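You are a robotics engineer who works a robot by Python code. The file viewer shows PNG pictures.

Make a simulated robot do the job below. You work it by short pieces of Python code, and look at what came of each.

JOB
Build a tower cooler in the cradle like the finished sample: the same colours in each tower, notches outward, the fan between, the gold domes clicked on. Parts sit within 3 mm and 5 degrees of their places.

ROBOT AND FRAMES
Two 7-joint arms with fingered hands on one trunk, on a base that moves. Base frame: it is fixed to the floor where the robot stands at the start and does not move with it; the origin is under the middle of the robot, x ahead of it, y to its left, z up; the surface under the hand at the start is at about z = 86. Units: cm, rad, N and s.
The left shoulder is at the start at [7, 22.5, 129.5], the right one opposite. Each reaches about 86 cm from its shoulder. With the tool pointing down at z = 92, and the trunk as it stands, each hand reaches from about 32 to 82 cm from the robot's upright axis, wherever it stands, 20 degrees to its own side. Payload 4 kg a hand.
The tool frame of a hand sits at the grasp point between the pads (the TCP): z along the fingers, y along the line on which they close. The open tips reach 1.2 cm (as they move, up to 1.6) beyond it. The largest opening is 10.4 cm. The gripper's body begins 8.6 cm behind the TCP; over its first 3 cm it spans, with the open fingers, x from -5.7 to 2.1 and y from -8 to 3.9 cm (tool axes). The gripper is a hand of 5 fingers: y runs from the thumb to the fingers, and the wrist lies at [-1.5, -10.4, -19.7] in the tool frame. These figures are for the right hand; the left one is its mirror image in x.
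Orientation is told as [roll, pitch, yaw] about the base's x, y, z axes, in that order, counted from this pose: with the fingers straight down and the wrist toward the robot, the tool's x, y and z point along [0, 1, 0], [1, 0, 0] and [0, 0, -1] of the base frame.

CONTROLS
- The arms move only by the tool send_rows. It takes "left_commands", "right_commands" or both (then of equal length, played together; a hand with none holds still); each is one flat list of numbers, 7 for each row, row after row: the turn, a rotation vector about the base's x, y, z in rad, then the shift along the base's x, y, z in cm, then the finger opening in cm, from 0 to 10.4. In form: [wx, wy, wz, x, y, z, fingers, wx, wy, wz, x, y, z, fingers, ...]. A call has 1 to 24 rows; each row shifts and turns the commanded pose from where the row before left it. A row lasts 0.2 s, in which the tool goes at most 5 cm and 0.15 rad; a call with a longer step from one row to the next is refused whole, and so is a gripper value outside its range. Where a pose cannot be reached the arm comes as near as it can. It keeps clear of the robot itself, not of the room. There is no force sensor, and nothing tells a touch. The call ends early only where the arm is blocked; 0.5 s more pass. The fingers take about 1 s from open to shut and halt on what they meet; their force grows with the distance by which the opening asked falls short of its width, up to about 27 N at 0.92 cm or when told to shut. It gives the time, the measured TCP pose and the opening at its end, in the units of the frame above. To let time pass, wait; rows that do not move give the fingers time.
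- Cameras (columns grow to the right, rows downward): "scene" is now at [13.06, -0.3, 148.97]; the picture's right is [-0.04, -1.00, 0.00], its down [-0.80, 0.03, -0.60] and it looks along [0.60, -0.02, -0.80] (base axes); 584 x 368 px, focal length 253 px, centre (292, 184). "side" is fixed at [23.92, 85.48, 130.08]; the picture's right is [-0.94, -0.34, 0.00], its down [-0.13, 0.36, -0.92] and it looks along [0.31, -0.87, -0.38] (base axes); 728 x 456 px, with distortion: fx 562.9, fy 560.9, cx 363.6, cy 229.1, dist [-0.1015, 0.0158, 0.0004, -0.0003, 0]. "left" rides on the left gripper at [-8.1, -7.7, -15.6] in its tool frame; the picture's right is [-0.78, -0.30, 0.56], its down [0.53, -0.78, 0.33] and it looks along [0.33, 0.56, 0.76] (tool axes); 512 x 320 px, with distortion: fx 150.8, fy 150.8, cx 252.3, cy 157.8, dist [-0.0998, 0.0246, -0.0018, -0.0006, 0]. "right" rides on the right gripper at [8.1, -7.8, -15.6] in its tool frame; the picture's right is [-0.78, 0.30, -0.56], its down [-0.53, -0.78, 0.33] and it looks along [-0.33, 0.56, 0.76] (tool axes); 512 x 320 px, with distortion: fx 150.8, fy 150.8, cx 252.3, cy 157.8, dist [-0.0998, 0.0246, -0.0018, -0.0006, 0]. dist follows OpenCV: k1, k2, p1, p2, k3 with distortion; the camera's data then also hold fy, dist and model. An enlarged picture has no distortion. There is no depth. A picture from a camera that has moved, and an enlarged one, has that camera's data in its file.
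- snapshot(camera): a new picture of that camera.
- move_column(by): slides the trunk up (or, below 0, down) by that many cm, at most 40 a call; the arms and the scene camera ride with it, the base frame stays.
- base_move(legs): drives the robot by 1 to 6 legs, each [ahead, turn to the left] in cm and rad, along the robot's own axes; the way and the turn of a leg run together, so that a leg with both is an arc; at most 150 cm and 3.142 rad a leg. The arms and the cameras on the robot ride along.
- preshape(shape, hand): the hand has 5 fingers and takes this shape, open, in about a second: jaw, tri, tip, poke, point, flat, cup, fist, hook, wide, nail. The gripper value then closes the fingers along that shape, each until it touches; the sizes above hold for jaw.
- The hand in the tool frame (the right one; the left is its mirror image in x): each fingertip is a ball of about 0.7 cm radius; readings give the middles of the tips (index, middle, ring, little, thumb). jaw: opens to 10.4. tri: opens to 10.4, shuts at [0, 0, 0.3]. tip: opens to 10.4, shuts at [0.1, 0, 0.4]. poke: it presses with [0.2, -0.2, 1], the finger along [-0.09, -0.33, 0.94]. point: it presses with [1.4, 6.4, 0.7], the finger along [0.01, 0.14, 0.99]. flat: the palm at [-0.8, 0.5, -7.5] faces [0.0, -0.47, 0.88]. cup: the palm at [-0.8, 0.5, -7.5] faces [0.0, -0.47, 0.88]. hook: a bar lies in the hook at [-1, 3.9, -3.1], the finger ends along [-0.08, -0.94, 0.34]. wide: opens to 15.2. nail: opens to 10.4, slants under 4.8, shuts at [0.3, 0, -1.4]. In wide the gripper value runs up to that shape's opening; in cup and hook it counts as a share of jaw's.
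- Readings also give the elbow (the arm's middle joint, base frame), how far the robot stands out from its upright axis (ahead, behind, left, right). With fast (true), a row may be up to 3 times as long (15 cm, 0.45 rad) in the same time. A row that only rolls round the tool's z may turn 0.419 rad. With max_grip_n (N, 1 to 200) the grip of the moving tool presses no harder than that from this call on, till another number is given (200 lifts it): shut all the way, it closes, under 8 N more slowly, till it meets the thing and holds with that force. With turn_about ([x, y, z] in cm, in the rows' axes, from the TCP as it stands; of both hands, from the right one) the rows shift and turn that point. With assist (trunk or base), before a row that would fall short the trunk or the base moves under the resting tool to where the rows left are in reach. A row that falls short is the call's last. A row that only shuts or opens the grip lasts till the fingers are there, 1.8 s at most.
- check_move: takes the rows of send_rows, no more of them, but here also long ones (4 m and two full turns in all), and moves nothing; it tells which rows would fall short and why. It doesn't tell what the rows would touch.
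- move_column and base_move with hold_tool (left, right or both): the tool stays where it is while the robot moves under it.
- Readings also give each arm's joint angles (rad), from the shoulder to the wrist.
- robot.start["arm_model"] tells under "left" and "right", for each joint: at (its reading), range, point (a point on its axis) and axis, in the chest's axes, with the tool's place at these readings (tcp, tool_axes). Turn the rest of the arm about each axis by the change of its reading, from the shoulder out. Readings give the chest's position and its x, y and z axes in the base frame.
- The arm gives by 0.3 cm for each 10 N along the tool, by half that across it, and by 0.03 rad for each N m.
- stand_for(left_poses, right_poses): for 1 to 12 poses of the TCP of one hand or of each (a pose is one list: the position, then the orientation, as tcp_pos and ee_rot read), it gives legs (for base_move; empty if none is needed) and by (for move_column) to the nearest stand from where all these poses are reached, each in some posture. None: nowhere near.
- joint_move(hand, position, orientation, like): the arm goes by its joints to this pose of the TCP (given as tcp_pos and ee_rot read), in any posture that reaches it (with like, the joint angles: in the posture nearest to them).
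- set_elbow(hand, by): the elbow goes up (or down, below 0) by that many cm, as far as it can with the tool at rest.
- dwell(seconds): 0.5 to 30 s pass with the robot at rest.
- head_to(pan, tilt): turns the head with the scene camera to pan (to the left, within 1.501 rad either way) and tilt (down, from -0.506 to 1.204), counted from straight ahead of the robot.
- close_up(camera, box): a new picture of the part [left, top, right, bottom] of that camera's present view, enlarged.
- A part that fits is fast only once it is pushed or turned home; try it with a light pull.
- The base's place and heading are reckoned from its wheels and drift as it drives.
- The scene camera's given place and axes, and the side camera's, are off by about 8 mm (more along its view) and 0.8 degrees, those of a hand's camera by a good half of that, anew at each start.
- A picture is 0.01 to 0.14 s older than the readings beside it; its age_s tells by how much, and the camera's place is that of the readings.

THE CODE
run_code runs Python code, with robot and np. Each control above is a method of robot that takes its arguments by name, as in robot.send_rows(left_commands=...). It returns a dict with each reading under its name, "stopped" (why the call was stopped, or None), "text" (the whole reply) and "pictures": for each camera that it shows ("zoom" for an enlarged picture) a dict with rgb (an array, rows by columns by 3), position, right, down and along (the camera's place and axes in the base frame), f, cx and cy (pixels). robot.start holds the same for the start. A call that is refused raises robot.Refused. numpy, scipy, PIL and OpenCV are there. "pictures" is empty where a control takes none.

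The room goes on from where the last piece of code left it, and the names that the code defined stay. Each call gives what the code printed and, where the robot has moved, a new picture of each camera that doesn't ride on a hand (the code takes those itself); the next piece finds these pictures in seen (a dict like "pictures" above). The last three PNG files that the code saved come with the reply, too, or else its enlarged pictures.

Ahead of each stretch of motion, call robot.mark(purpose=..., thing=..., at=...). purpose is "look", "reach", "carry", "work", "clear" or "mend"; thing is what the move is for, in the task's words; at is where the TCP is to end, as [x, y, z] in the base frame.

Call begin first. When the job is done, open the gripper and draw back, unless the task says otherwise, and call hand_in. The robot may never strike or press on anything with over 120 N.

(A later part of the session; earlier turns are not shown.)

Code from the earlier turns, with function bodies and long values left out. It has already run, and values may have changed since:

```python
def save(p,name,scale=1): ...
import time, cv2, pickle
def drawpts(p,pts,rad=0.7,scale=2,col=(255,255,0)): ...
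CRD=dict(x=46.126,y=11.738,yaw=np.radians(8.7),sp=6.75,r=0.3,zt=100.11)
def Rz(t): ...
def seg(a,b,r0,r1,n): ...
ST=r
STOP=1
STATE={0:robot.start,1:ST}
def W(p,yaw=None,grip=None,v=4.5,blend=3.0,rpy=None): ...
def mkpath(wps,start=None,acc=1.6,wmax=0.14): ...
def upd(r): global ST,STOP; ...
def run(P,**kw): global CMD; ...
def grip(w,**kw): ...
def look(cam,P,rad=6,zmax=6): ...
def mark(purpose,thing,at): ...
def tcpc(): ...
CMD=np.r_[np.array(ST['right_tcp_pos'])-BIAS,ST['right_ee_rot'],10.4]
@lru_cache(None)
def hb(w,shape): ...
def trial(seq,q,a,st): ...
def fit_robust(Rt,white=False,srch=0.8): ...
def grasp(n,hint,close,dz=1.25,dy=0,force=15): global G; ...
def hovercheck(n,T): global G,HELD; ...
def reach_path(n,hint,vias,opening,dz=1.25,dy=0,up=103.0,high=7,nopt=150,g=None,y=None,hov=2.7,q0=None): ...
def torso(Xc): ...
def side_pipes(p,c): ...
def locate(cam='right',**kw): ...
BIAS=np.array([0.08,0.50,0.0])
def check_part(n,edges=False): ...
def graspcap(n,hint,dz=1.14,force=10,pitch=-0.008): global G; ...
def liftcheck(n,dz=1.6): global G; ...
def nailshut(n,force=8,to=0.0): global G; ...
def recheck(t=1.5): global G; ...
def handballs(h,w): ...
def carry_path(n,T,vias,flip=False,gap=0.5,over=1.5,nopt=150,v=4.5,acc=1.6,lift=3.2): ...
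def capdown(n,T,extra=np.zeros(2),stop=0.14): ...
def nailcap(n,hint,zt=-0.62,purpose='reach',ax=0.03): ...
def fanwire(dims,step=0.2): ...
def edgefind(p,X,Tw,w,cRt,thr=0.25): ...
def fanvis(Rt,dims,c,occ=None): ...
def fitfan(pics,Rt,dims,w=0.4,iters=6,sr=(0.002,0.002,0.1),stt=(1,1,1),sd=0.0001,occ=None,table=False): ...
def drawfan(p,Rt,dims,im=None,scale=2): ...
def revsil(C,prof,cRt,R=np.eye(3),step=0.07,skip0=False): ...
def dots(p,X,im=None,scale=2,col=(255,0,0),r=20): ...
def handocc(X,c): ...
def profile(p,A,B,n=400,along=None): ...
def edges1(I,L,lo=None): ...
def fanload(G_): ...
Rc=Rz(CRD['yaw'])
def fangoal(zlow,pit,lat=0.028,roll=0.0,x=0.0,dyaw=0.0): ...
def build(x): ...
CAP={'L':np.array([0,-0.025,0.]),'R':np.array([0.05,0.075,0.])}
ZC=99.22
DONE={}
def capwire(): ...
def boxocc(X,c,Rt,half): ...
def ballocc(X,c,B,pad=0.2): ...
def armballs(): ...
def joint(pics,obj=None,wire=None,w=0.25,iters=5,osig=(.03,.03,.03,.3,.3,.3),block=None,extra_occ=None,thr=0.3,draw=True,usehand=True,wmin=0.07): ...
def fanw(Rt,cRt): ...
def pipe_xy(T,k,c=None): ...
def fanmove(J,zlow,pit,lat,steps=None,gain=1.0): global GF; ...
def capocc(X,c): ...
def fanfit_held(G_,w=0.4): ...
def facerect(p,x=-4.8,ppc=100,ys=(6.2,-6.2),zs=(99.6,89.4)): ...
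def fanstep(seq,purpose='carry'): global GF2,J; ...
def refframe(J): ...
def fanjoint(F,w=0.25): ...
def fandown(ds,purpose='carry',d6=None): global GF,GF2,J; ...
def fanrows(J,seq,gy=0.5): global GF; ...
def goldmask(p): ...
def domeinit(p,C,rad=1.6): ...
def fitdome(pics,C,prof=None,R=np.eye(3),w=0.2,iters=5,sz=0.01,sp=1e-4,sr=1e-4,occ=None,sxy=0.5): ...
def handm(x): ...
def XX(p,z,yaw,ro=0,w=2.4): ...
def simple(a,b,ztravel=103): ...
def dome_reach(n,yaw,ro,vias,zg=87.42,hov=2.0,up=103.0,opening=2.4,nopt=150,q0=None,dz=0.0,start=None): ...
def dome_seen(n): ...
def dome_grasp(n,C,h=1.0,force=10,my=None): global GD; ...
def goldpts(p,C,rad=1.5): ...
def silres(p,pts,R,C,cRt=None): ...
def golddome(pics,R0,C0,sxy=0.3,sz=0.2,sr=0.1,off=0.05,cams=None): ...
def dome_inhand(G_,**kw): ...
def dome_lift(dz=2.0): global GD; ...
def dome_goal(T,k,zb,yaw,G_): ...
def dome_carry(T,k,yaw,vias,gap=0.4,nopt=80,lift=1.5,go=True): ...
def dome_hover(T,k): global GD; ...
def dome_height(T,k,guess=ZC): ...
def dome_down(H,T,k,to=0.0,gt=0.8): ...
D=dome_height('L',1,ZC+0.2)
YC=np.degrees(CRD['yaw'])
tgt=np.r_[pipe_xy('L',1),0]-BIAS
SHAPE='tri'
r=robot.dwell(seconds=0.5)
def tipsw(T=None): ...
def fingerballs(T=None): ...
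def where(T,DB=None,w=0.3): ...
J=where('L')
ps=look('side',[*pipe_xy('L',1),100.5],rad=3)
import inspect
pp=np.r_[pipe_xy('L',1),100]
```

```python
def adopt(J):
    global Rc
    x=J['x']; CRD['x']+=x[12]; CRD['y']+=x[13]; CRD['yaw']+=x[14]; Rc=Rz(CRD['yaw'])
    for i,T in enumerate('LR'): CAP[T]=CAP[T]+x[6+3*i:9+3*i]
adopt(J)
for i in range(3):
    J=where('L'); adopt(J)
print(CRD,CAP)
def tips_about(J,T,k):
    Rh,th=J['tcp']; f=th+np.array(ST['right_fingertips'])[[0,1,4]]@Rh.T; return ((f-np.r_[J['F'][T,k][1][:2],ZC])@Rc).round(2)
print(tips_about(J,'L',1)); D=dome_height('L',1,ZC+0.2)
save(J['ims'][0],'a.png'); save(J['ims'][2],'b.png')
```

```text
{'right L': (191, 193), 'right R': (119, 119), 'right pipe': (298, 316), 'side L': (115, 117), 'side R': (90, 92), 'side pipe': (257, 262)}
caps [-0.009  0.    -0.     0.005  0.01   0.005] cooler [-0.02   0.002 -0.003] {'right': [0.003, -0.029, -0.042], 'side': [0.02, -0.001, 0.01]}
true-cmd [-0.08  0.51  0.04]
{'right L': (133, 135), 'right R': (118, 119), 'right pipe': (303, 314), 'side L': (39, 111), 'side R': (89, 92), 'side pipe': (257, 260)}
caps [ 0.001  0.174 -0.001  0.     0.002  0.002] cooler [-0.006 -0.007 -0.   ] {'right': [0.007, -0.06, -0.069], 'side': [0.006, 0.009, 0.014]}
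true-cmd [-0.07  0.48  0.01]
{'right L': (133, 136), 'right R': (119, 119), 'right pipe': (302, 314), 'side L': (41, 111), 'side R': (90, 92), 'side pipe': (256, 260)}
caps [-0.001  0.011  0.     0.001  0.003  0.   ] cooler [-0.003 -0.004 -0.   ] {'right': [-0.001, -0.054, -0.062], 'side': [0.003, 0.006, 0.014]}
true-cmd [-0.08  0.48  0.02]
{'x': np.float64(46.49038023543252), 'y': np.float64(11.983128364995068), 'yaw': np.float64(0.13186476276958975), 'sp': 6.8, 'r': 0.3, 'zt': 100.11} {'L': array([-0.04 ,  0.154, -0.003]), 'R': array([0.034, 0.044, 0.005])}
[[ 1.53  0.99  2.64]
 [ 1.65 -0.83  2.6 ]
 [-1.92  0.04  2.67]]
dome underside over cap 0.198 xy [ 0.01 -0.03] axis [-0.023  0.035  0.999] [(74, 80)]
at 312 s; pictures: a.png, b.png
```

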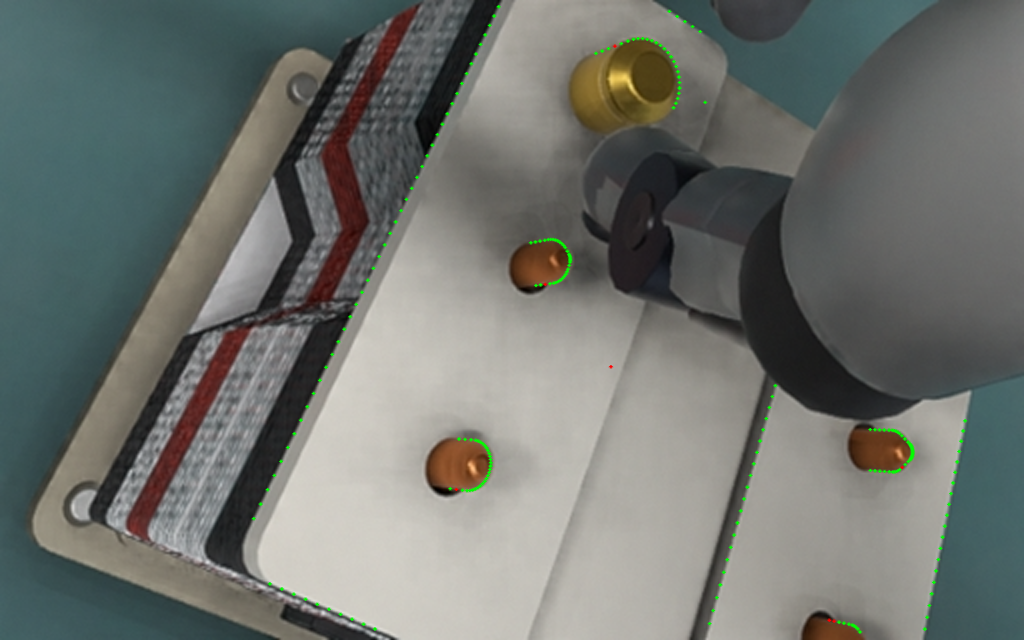

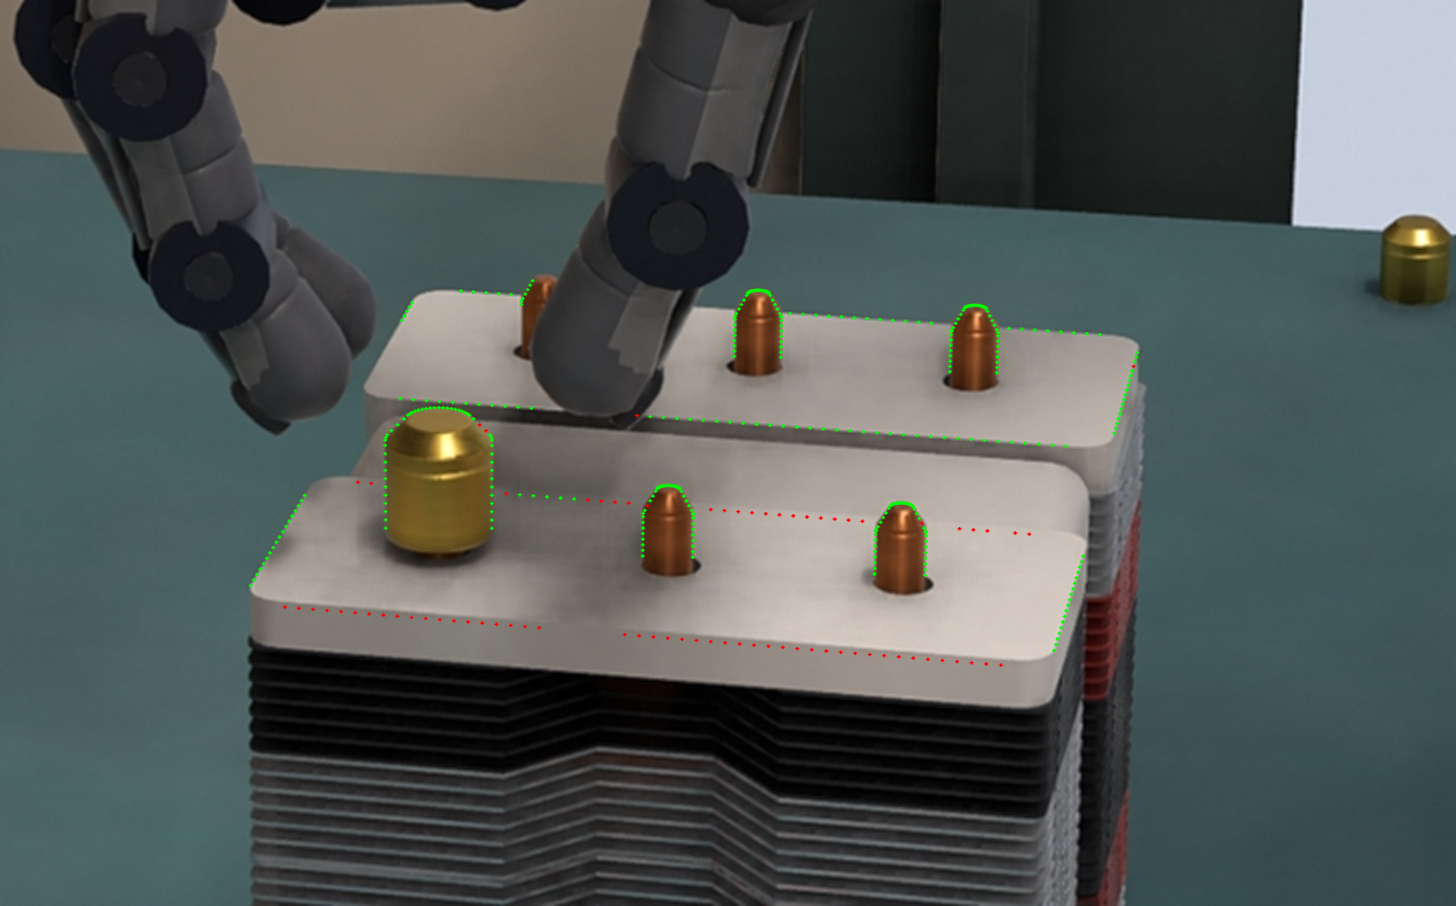

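```python
CAP['L'][1]=-0.031
for i in range(2):
    J=where('L',w=0.15); adopt(J)
print(CRD,CAP); print(tips_about(J,'L',1)); DONE[('L',1)]=ZC+0.21
```

```text
{'right L': (192, 192), 'right R': (119, 121), 'right pipe': (301, 314), 'side L': (114, 117), 'side R': (91, 93), 'side pipe': (254, 260)}
caps [-0.002  0.002  0.001 -0.    -0.001  0.   ] cooler [-0.003  0.006  0.   ] {'right': [-0.009, -0.033, -0.044], 'side': [0.004, -0.005, 0.01]}
true-cmd [-0.09  0.5   0.04]
{'right L': (192, 193), 'right R': (120, 120), 'right pipe': (302, 314), 'side L': (115, 116), 'side R': (91, 93), 'side pipe': (255, 260)}
caps [ 0.    -0.     0.    -0.    -0.001 -0.   ] cooler [-0.002  0.005  0.   ] {'right': [-0.011, -0.029, -0.045], 'side': [0.003, -0.004, 0.009]}
true-cmd [-0.09  0.51  0.03]
{'x': np.float64(46.48461061980585), 'y': np.float64(11.994501740970732), 'yaw': np.float64(0.13190604053881727), 'sp': 6.8, 'r': 0.3, 'zt': 100.11} {'L': array([-0.042, -0.029, -0.003]), 'R': array([0.033, 0.042, 0.005])}
[[ 1.53  1.01  2.66]
 [ 1.65 -0.81  2.62]
 [-1.92  0.05  2.69]]
at 312 s; pictures: 1300_zoom.png, 1301_zoom.png, 1302_zoom.png
```

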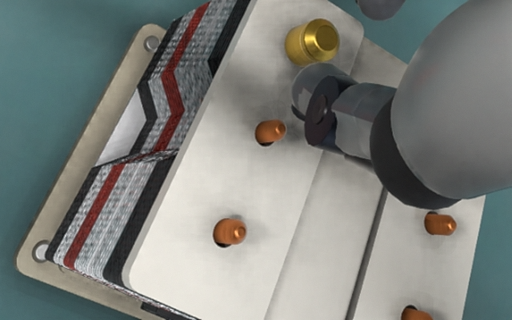

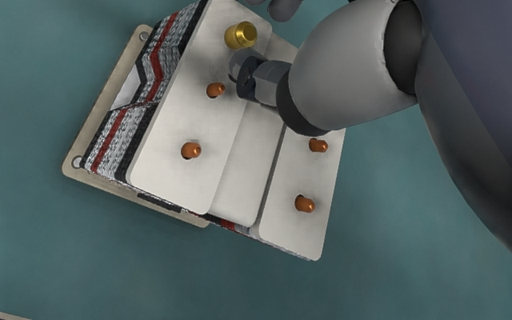

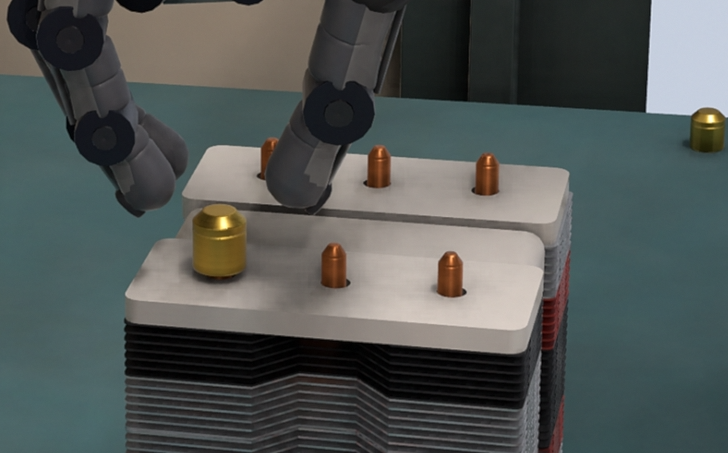

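```python
g=CMD[:3]+Rc@[0,-0.08,0]+[0,0,-1.38]
P=mkpath([W(g,v=0.6)]); P[1:,6]=1.4; print(P.round(2))
mark('reach','gold dome',g); run(P); time.sleep(0.6); print(ST['right_fingertips'])
J=where('L',w=0.15); print(tips_about(J,'L',1)); D=dome_height('L',1,ZC+0.2)
pp=np.r_[pipe_xy('L',1),100]; save(look('right',pp,rad=3),'a.png',2); save(look('side',pp,rad=4),'b.png',2)
```

```text
[[ 48.73  15.27 102.2    0.     0.     0.15   2.  ]
 [ 48.73  15.25 101.74   0.     0.     0.15   1.4 ]
 [ 48.74  15.22 101.27   0.     0.     0.15   1.4 ]
 [ 48.74  15.2  100.82   0.     0.     0.15   1.4 ]]
t 313.3 stop 147 tcp [ 48.58  15.69 100.87] err [-0.16  0.49  0.05] [ 1. -7.  6.] w 1.38 elbow [25.83, -14.22, 110.39] swivel 18 q [0.164, 0.202, -0.897, 2.026, -0.258, -1.564, 0.887] chest z 142.46 stopped: None
[[0.82, 1.34, 0.38], [-0.93, 1.32, 0.38], [-2.47, -0.71, -5.69], [-3.66, -0.8, -6.36], [0.05, -1.2, 0.21]]
{'right L': (175, 179), 'right R': (124, 125), 'right pipe': (289, 322), 'side L': (100, 100), 'side R': (86, 86), 'side pipe': (231, 247)}
caps [-0.004 -0.     0.001 -0.002 -0.001  0.   ] cooler [ 0.001  0.001 -0.001] {'right': [0.054, 0.018, -0.014], 'side': [-0.003, -0.002, 0.011]}
true-cmd [-0.11  0.51  0.04]
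[[ 1.13  0.86  1.26]
 [ 1.16 -0.89  1.27]
 [-1.38  0.02  1.42]]
dome underside over cap 0.222 xy [ 0.05 -0.01] axis [-0.011  0.036  0.999] [(68, 73)]
at 313 s; pictures: scene, side, a.png, b.png
```

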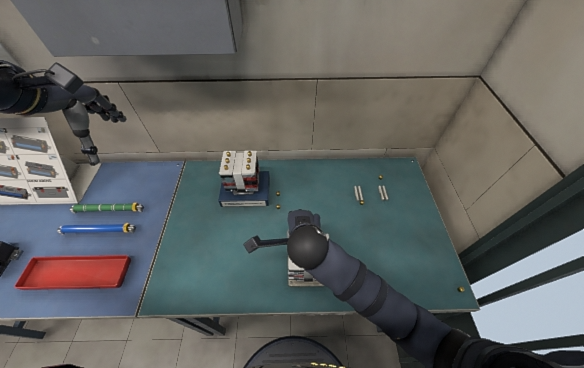

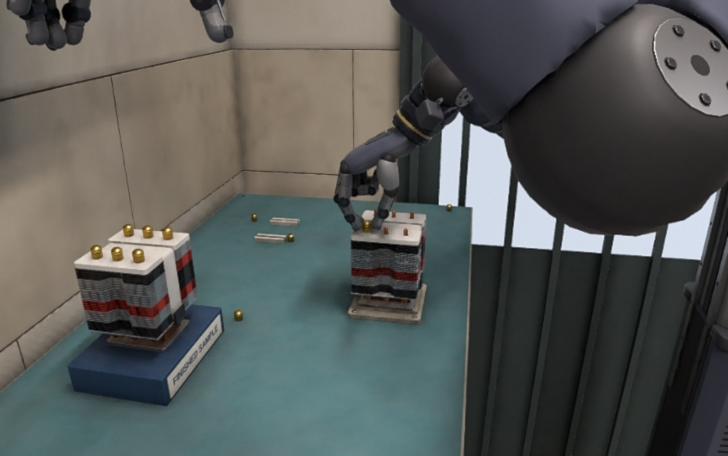

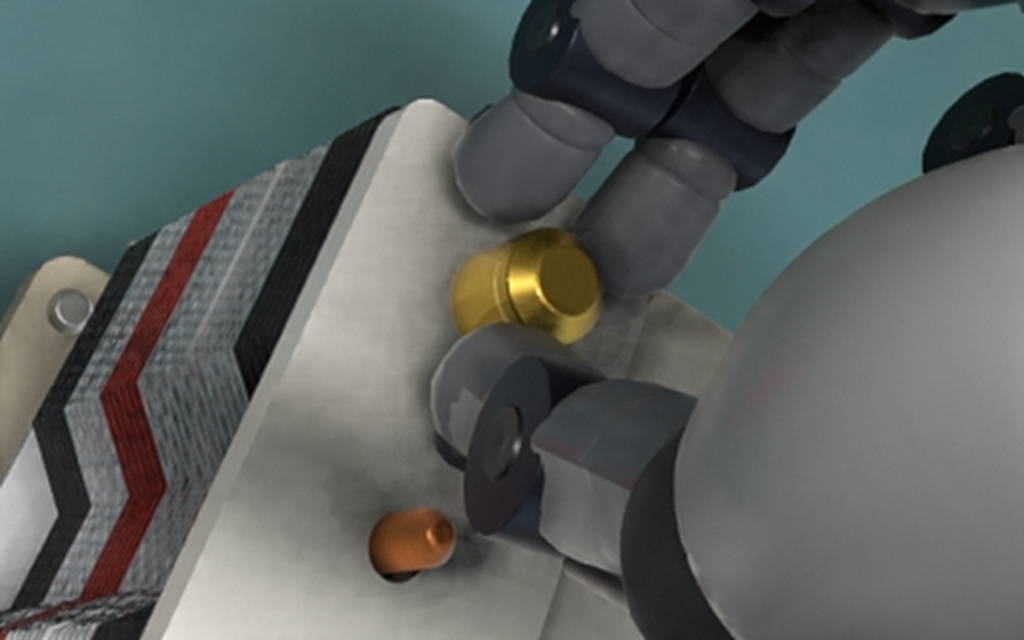

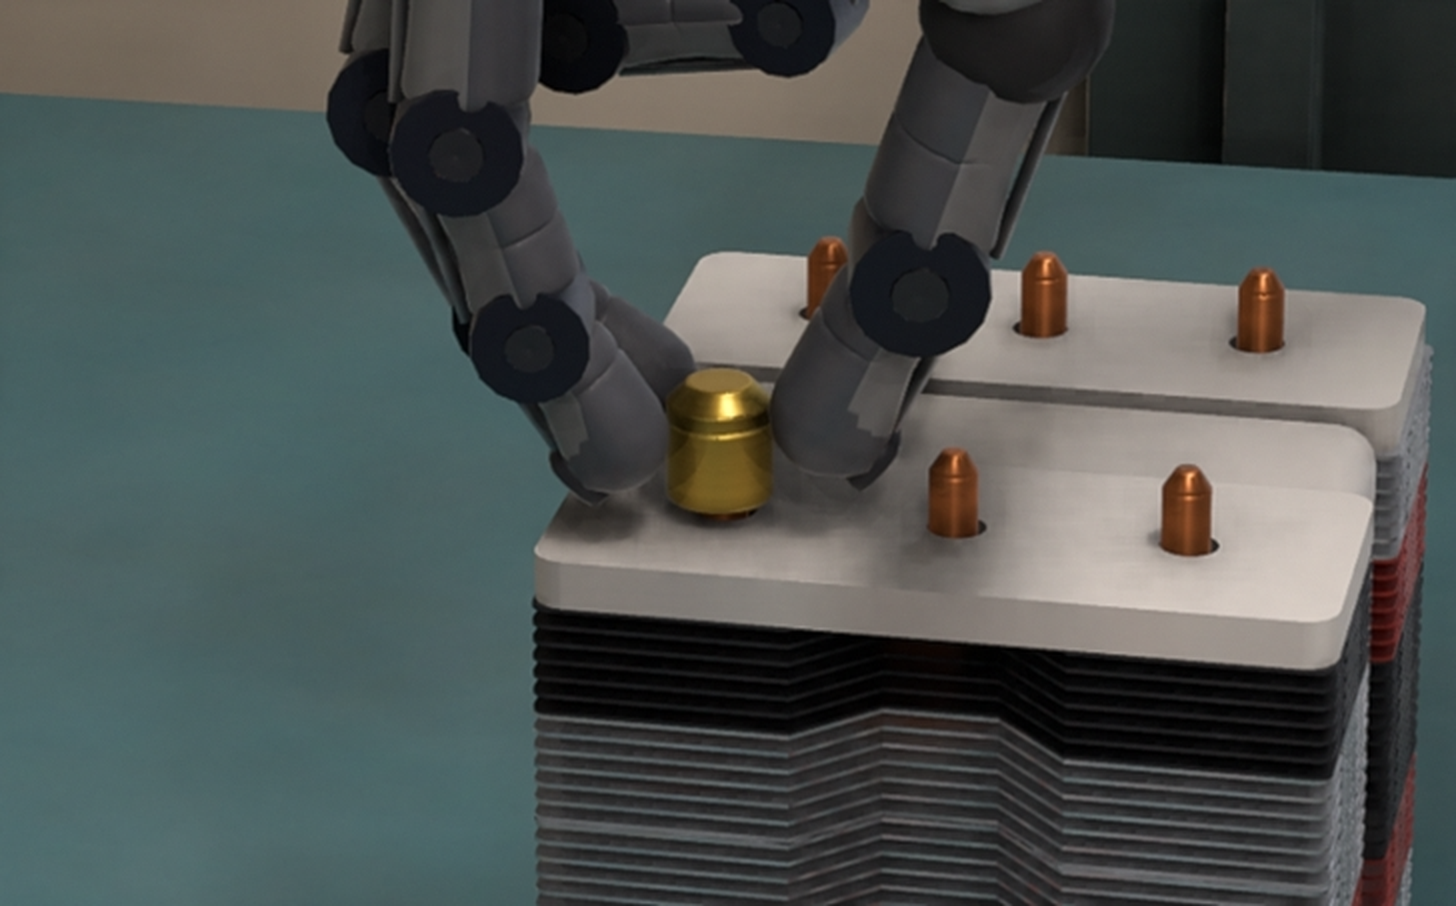

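```python
def state(T,k,guess=ZC+0.1):
    global J
    J=where(T,w=0.15); print(tips_about(J,T,k).tolist()); D=dome_height(T,k,guess)
    pp=np.r_[pipe_xy(T,k),100]; save(look('right',pp,rad=3),'a.png',1.5); save(look('side',pp,rad=4),'b.png',1.5); return D
mark('work','gold dome',CMD); grip(0.0,max_grip_n=15); time.sleep(0.6); D=state('L',1,ZC+0.2)
```

```text
t 314.5 stop 148 tcp [ 48.55  15.66 100.83] err [-0.19  0.46  0.01] [ 1. -7.  6.] w 0.42 elbow [25.83, -14.22, 110.39] swivel 18 q [0.164, 0.202, -0.897, 2.028, -0.258, -1.566, 0.887] chest z 142.46 stopped: None
tips [[0.85, 0.54, 0.42], [-0.95, 0.78, 0.34], [-2.53, -0.73, -5.95], [-3.47, -0.85, -6.56], [0.12, -0.5, 0.12]]
{'right L': (184, 185), 'right R': (129, 129), 'right pipe': (268, 287), 'side L': (108, 109), 'side R': (76, 79), 'side pipe': (197, 200)}
caps [ 0.002  0.001  0.001 -0.002 -0.011 -0.   ] cooler [ 0.011  0.001 -0.001] {'right': [0.02, 0.014, 0.02], 'side': [-0.012, -0.002, 0.011]}
true-cmd [-0.17  0.48  0.03]
[[0.26, 0.84, 1.21], [0.54, -0.95, 1.3], [-0.77, 0.08, 1.51]]
dome underside over cap 0.475 xy [0.07 0.01] axis [-0.001  0.022  1.   ] [(31, 50)]
at 314 s; pictures: scene, side, a.png, b.png
```

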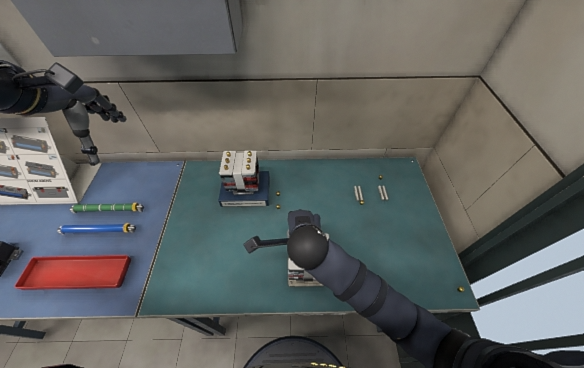

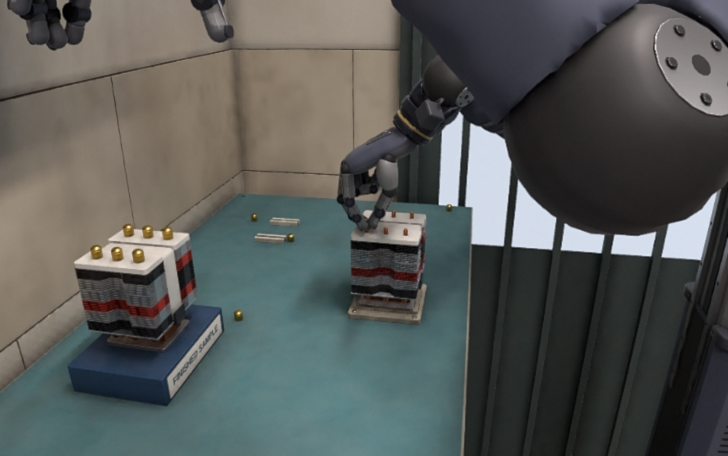

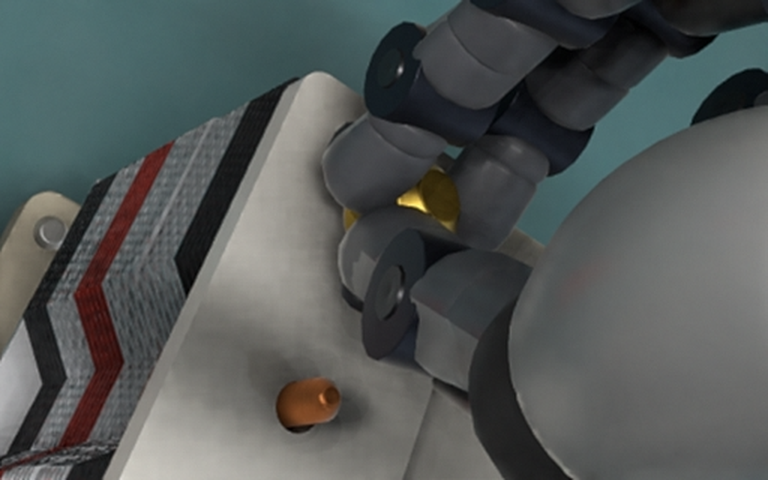

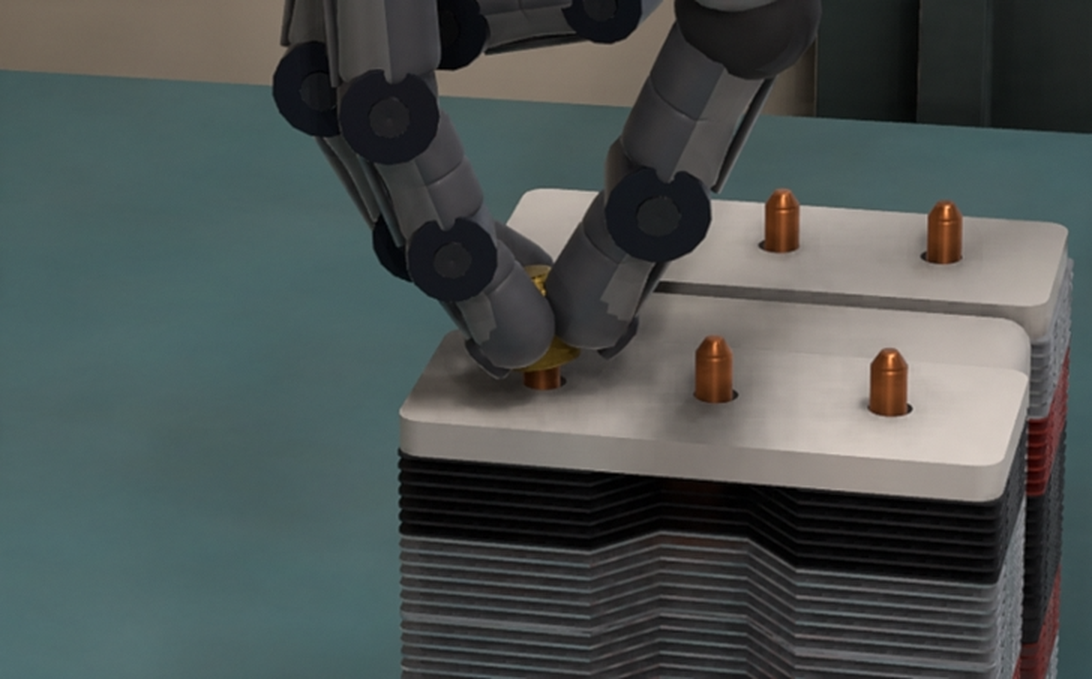

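```python
P=mkpath([W(CMD[:3]+[0,0,-0.36],v=0.3)]); print(len(P)); mark('work','gold dome',P[-1]); run(P); time.sleep(0.6); print(ST['right_fingertips']); D=state('L',1,ZC+0.2)
save(look('side',np.r_[pipe_xy('L',1),100],rad=2.5),'c.png',1.5)
```

```text
3
t 315.3 stop 149 tcp [ 48.52  15.67 100.72] err [-0.22  0.47  0.26] [ 1. -9.  6.] w 0.36 elbow [25.75, -13.87, 110.17] swivel 18 q [0.162, 0.204, -0.897, 2.023, -0.262, -1.557, 0.89] chest z 142.47 stopped: None
[[0.9, 0.5, 0.34], [-0.95, 0.78, 0.34], [-2.44, -0.46, -6.5], [-3.57, -0.61, -7.01], [0.12, -0.5, 0.12]]
{'right L': (179, 179), 'right R': (128, 130), 'right pipe': (266, 285), 'side L': (107, 107), 'side R': (77, 79), 'side pipe': (200, 200)}
caps [ 0.001 -0.007  0.001  0.001 -0.014 -0.   ] cooler [ 0.013  0.003 -0.001] {'right': [0.072, -0.0, -0.039], 'side': [-0.016, -0.003, 0.013]}
true-cmd [-0.15  0.47  0.22]
[[0.24, 0.88, 1.12], [0.57, -0.96, 1.13], [-0.74, 0.07, 1.34]]
no dome seen
at 315 s; pictures: scene, side, a.png, b.png, c.png
```

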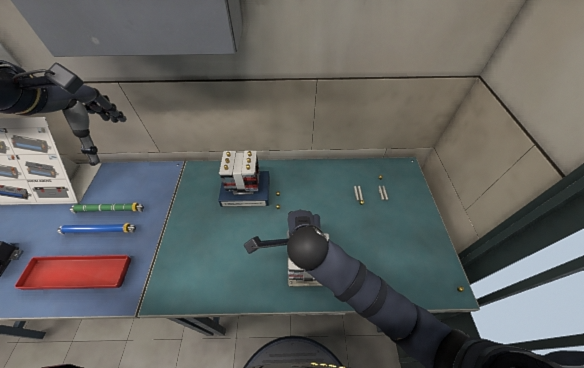

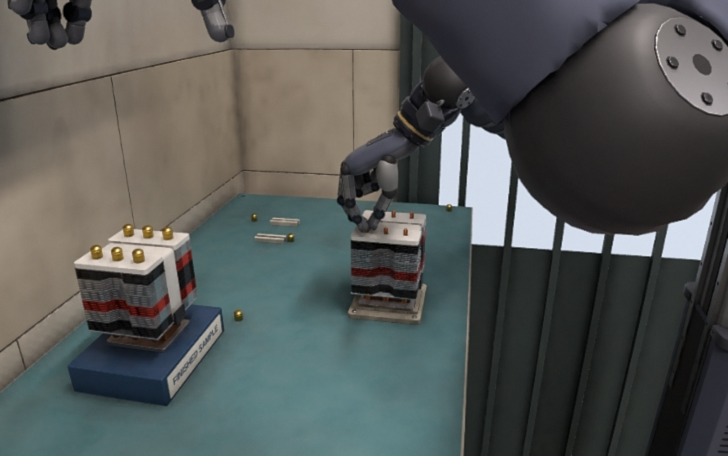

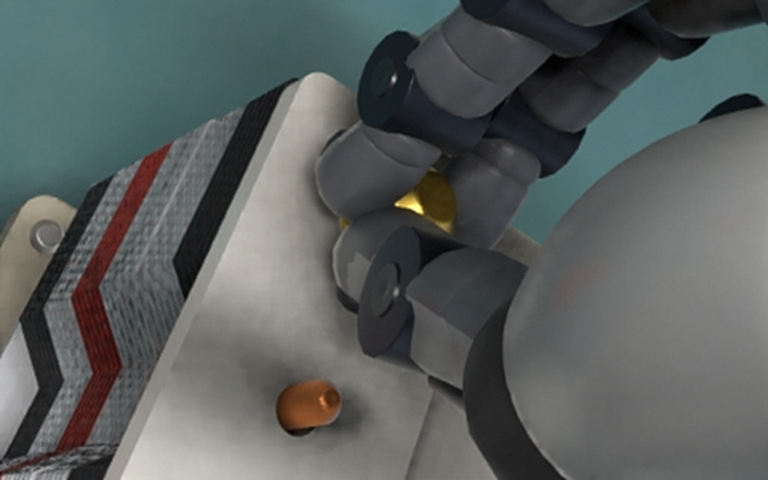

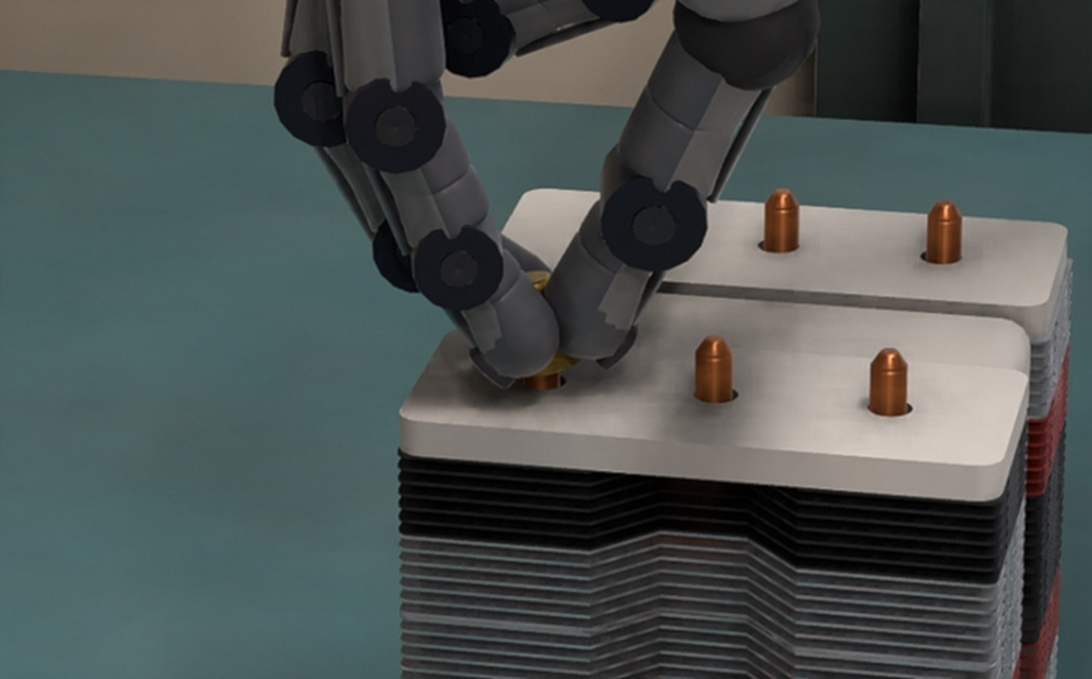

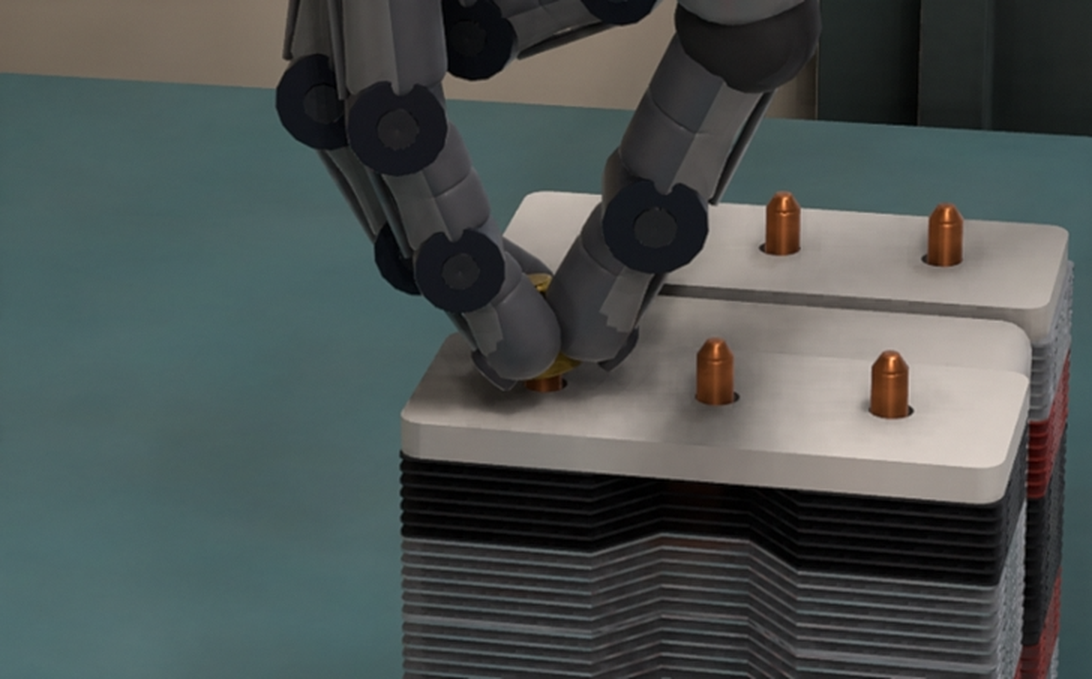

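```python
a=CMD.copy(); P=np.array([a,a+[0,0,0.25,0,0,0,0]]); P[1,6]=1.4; P=np.vstack([P,P[-1],P[-1]])
g=a[:3]+[0,0,1.75]+Rc@[0.35,0,0]
Q=mkpath([W(a[:3]+[0,0,1.35],v=0.8,blend=0.3),W(g,v=0.6)],start=P[-1]); P=np.vstack([P,Q[1:]]); print(P.round(2))
mark('reach','gold dome',g); run(P); time.sleep(0.4); print(ST['right_fingertips']); D=state('L',1,ZC+0.2)
```

```text
[[ 48.74  15.2  100.46   0.     0.     0.15   0.  ]
 [ 48.74  15.2  100.71   0.     0.     0.15   1.4 ]
 [ 48.74  15.2  100.71   0.     0.     0.15   1.4 ]
 [ 48.74  15.2  100.71   0.     0.     0.15   1.4 ]
 [ 48.74  15.2  101.29   0.     0.     0.15   1.4 ]
 [ 48.81  15.2  101.86   0.     0.     0.15   1.4 ]
 [ 49.09  15.24 102.21   0.     0.     0.15   1.4 ]]
t 316.8 stop 150 tcp [ 49.04  15.81 102.19] err [-0.05  0.57 -0.02] [-1. -5.  6.] w 1.29 elbow [26.39, -13.54, 110.73] swivel 18 q [0.183, 0.19, -0.881, 2.047, -0.244, -1.602, 0.864] chest z 142.46 stopped: None
[[0.83, 1.35, 0.47], [-0.86, 1.36, 0.53], [-2.47, -0.71, -5.63], [-3.64, -0.74, -6.17], [0.04, -1.51, 0.31]]
{'right L': (188, 190), 'right R': (138, 139), 'right pipe': (279, 301), 'side L': (118, 118), 'side R': (93, 95), 'side pipe': (238, 253)}
caps [ 0.007 -0.009  0.     0.007 -0.01   0.   ] cooler [ 0.007  0.011 -0.001] {'right': [0.003, -0.106, -0.071], 'side': [-0.007, -0.006, 0.008]}
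true-cmd [-0.04  0.46 -0.09]
[[1.54, 0.8, 2.43], [1.6, -0.89, 2.38], [-1.3, -0.07, 2.58]]
dome underside over cap 0.229 xy [ 0.04 -0.01] axis [-0.013  0.034  0.999] [(81, 90)]
at 317 s; pictures: scene, side, a.png, b.png
```

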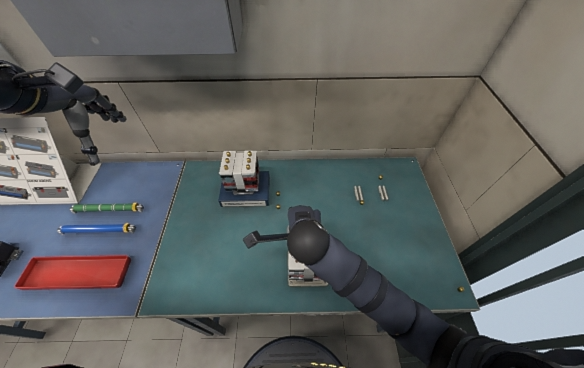

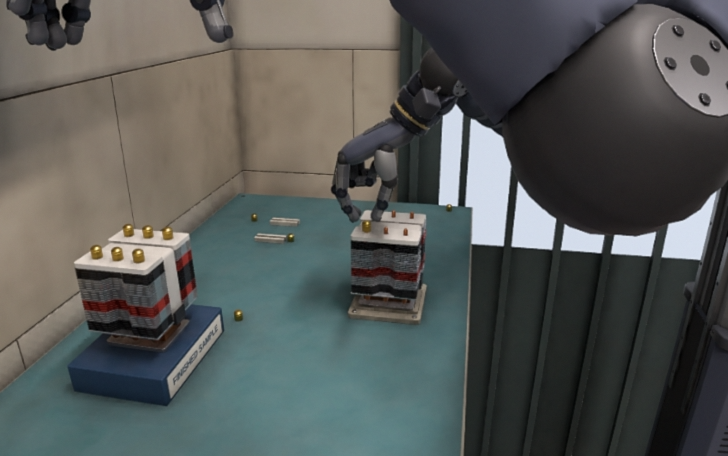

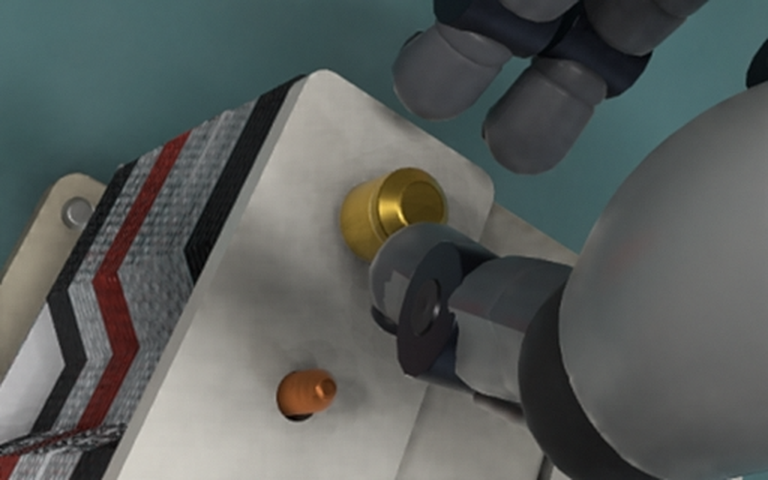

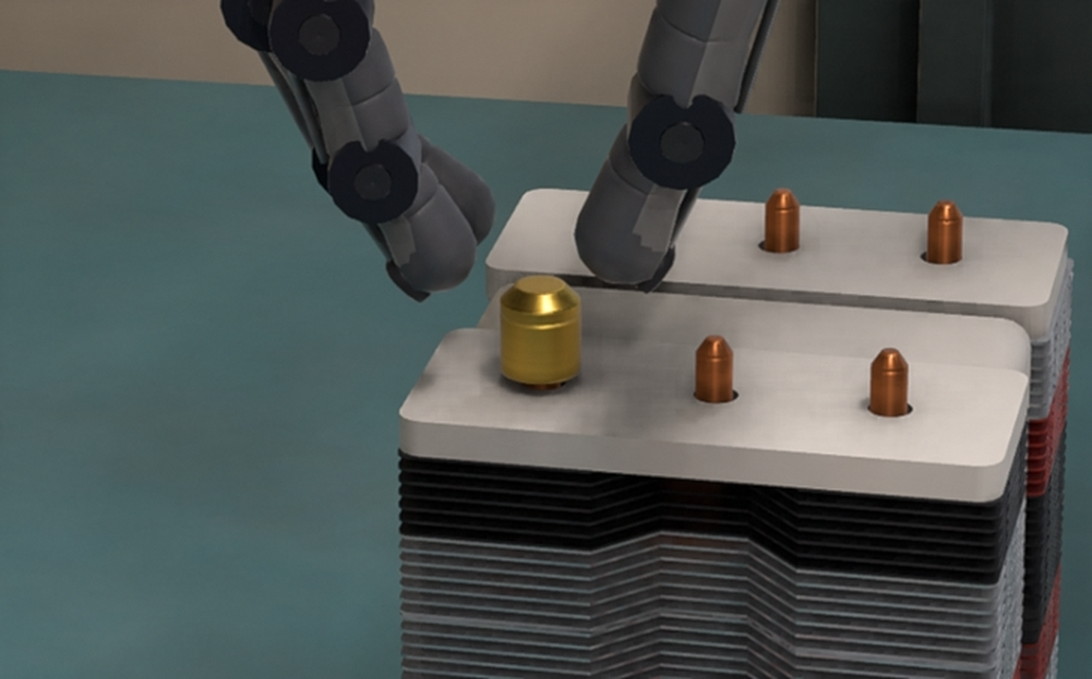

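```python
a=CMD.copy(); b=a.copy(); b[:3]+=Rc@[0.25,0.03,0]; b[6]=0
mark('reach','gold dome',b); run(np.array([a,b,b]),max_grip_n=200); time.sleep(0.5); print(ST['right_fingertips']); D=state('L',1,ZC+0.2)
```

```text
t 317.7 stop 151 tcp [ 49.25  15.9  102.19] err [-0.08  0.6  -0.02] [ 1. -7.  8.] w 0.0 elbow [26.85, -13.67, 110.52] swivel 18 q [0.188, 0.185, -0.88, 2.04, -0.243, -1.6, 0.862] chest z 142.46 stopped: None
[[0.87, 0.34, 0.52], [-0.9, 0.33, 0.4], [-2.47, -0.71, -5.63], [-3.64, -0.74, -6.17], [-0.02, -0.55, 0.41]]
{'right L': (195, 197), 'right R': (161, 163), 'right pipe': (265, 280), 'side L': (115, 118), 'side R': (90, 92), 'side pipe': (228, 230)}
caps [ 0.009 -0.005  0.     0.005 -0.007  0.   ] cooler [ 0.007  0.007 -0.   ] {'right': [0.007, -0.046, -0.011], 'side': [-0.008, -0.005, 0.009]}
true-cmd [-0.07  0.55 -0.03]
[[0.77, 0.93, 2.44], [0.8, -0.83, 2.56], [-0.1, 0.02, 2.55]]
dome underside over cap 0.221 xy [ 0.04 -0.01] axis [-0.012  0.027  1.   ] [(73, 75)]
at 319 s; pictures: scene, side, a.png, b.png
```

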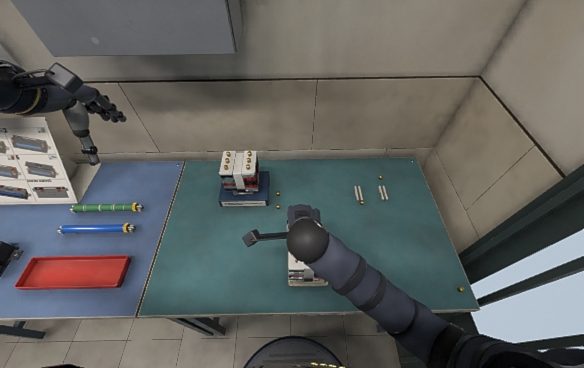

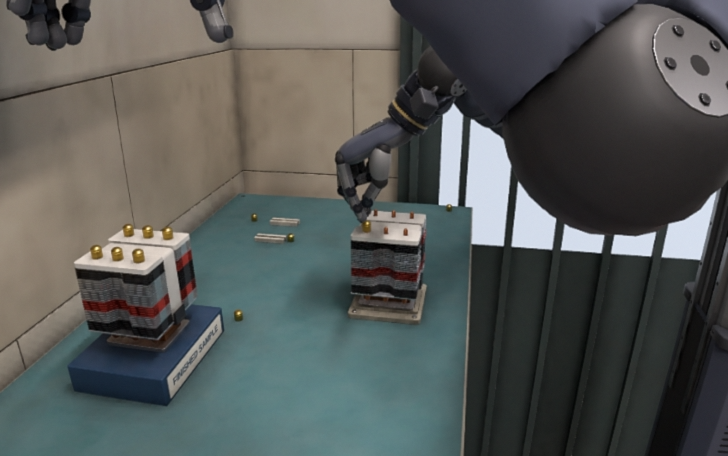

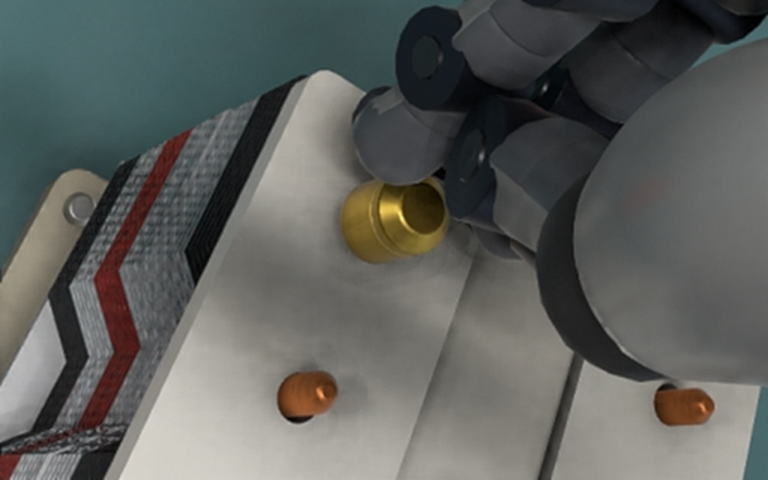

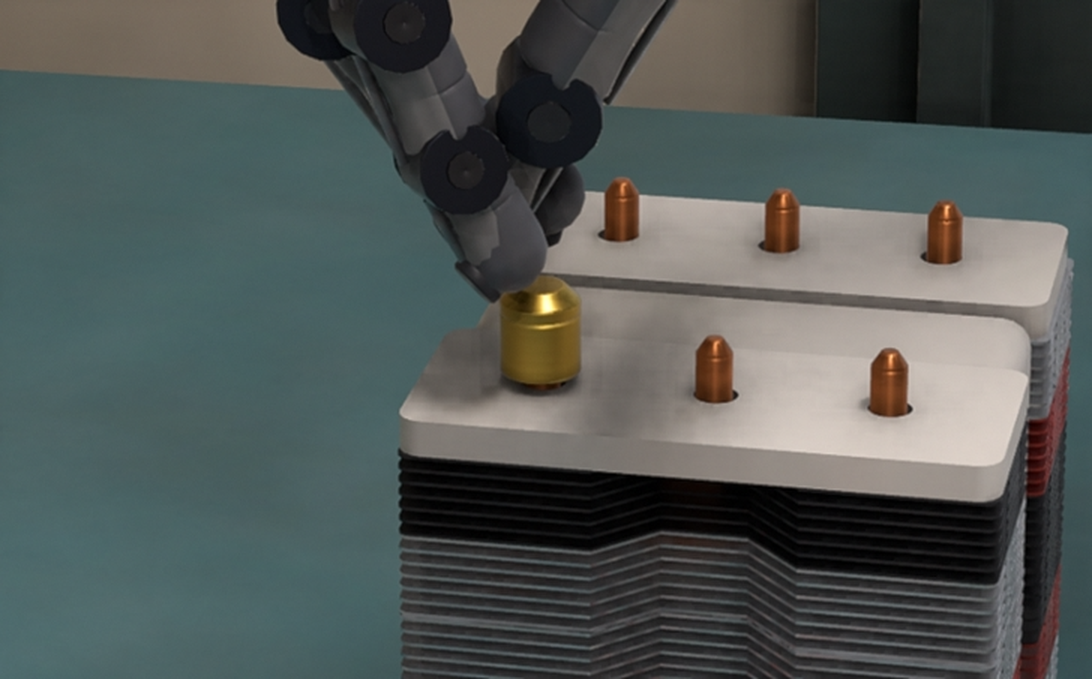

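```python
r=robot.snapshot(camera='right'); print({k:v for k,v in r.items() if k not in('pictures','text')}); print(r['text'][:1500]); save(r['pictures']['right'],'a.png',2)
```

```text
{'stopped': None, 'taken': ''}
taken
at 319 s; pictures: a.png
```

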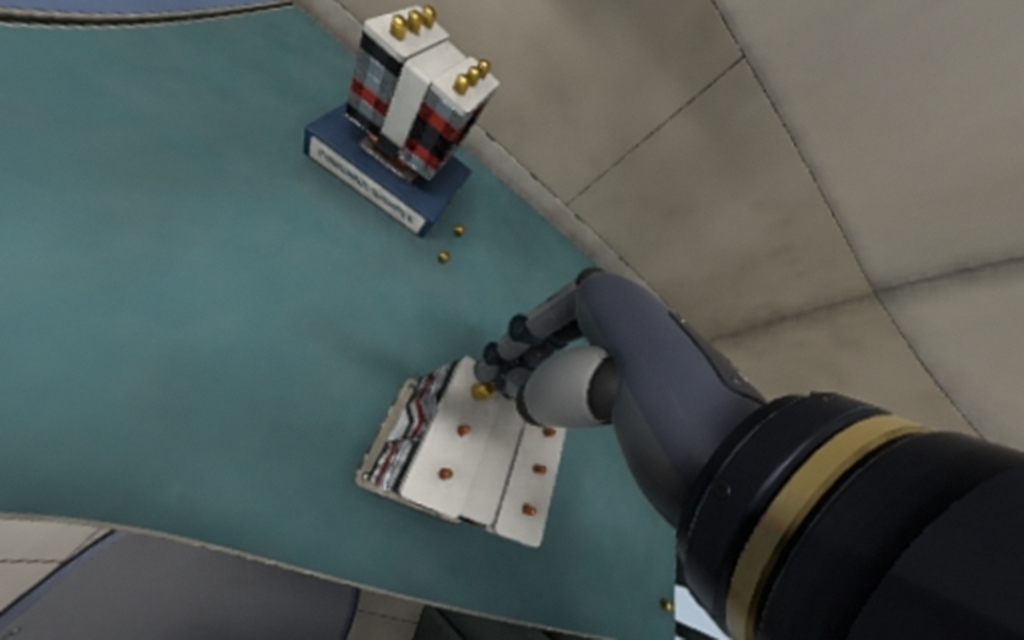

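```python
for s in range(134,STOP+1):
    S=STATE[s]; print(s,S.get('right_shape'),S.get('right_gripper_width'),np.round(S['right_tcp_pos'],2),[S['right_fingertips'][i] for i in(0,1,4)])
r=robot.dwell(seconds=0.5); upd(r); print(r['right_fingertips'],r['right_gripper_width']); J=where('L',w=0.15); print(tips_about(J,'L',1))
```

```text
134 tip 2.34 [66.84 19.74 87.29] [[-0.07, 1.7, 0.41], [-0.91, -0.5, -4.66], [0.05, -2.01, 0.28]]
135 tip 0.58 [66.83 19.75 87.31] [[0.04, 0.96, 0.38], [-0.89, -0.28, -5.11], [0.01, -1.11, 0.28]]
136 tip 0.65 [66.84 19.76 87.31] [[0.04, 0.96, 0.38], [-0.8, -0.2, -5.88], [0.01, -1.11, 0.28]]
137 tip 0.65 [66.83 19.85 89.48] [[0.04, 0.96, 0.38], [-0.8, -0.2, -5.88], [0.01, -1.11, 0.28]]
138 tip 0.66 [ 48.4   15.85 101.75] [[0.04, 0.96, 0.38], [-0.8, -0.2, -5.88], [0.08, -1.0, 0.32]]
139 tip 0.61 [ 48.39  16.04 100.29] [[0.29, 0.59, 0.29], [-0.79, -0.07, -5.77], [0.57, -0.44, 0.12]]
140 tip 2.47 [ 48.49  15.89 100.36] [[-0.01, 1.94, 0.33], [-0.94, -0.44, -4.68], [0.06, -2.09, 0.34]]
141 tip 2.43 [ 48.49  15.9  100.35] [[-0.01, 1.94, 0.33], [-0.94, -0.44, -4.68], [0.06, -2.09, 0.34]]
142 tip 2.43 [ 48.68  15.79 103.23] [[-0.01, 1.94, 0.33], [-0.94, -0.44, -4.68], [0.06, -2.09, 0.34]]
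143 tri 9.88 [ 48.63  15.69 103.33] [[0.68, 5.64, 0.27], [-0.89, 5.18, 0.32], [-0.06, -5.94, 0.24]]
144 tri 2.0 [ 48.62  15.69 103.33] [[0.89, 1.72, 0.37], [-0.93, 1.79, 0.41], [0.03, -1.76, 0.31]]
145 tri 2.08 [ 48.64  15.81 102.25] [[0.89, 1.72, 0.37], [-0.93, 1.79, 0.41], [0.03, -1.76, 0.31]]
146 tri 2.08 [ 48.65  15.81 102.28] [[0.89, 1.72, 0.37], [-0.93, 1.79, 0.41], [0.03, -1.76, 0.31]]
147 tri 1.38 [ 48.58  15.69 100.87] [[0.82, 1.34, 0.38], [-0.93, 1.32, 0.38], [0.05, -1.2, 0.21]]
148 tri 0.42 [ 48.55  15.66 100.83] [[0.85, 0.54, 0.42], [-0.95, 0.78, 0.34], [0.12, -0.5, 0.12]]
149 tri 0.36 [ 48.52  15.67 100.72] [[0.9, 0.5, 0.34], [-0.95, 0.78, 0.34], [0.12, -0.5, 0.12]]
150 tri 1.29 [ 49.04  15.81 102.19] [[0.83, 1.35, 0.47], [-0.86, 1.36, 0.53], [0.04, -1.51, 0.31]]
151 tri 0.0 [ 49.25  15.9  102.19] [[0.87, 0.34, 0.52], [-0.9, 0.33, 0.4], [-0.02, -0.55, 0.41]]
[[1.04, -0.11, 0.14], [-1.06, -0.65, -0.19], [-2.58, -0.45, -6.57], [-3.67, -0.65, -7.0], [0.15, 0.68, -0.22]] 0.0
{'right L': (201, 201), 'right R': (161, 161), 'right pipe': (260, 274), 'side L': (115, 115), 'side R': (90, 92), 'side pipe': (239, 241)}
caps [ 0.009 -0.005  0.     0.008 -0.007  0.001] cooler [ 0.007  0.009 -0.   ] {'right': [0.012, -0.04, 0.008], 'side': [-0.007, -0.007, 0.008]}
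true-cmd [-0.07  0.55 -0.03]
[[ 0.31  1.09  2.82]
 [-0.17 -1.03  3.15]
 [ 1.12  0.22  3.18]]
at 320 s; pictures: scene, side, 1352_zoom.png, 1353_zoom.png, 1354_zoom.png
```

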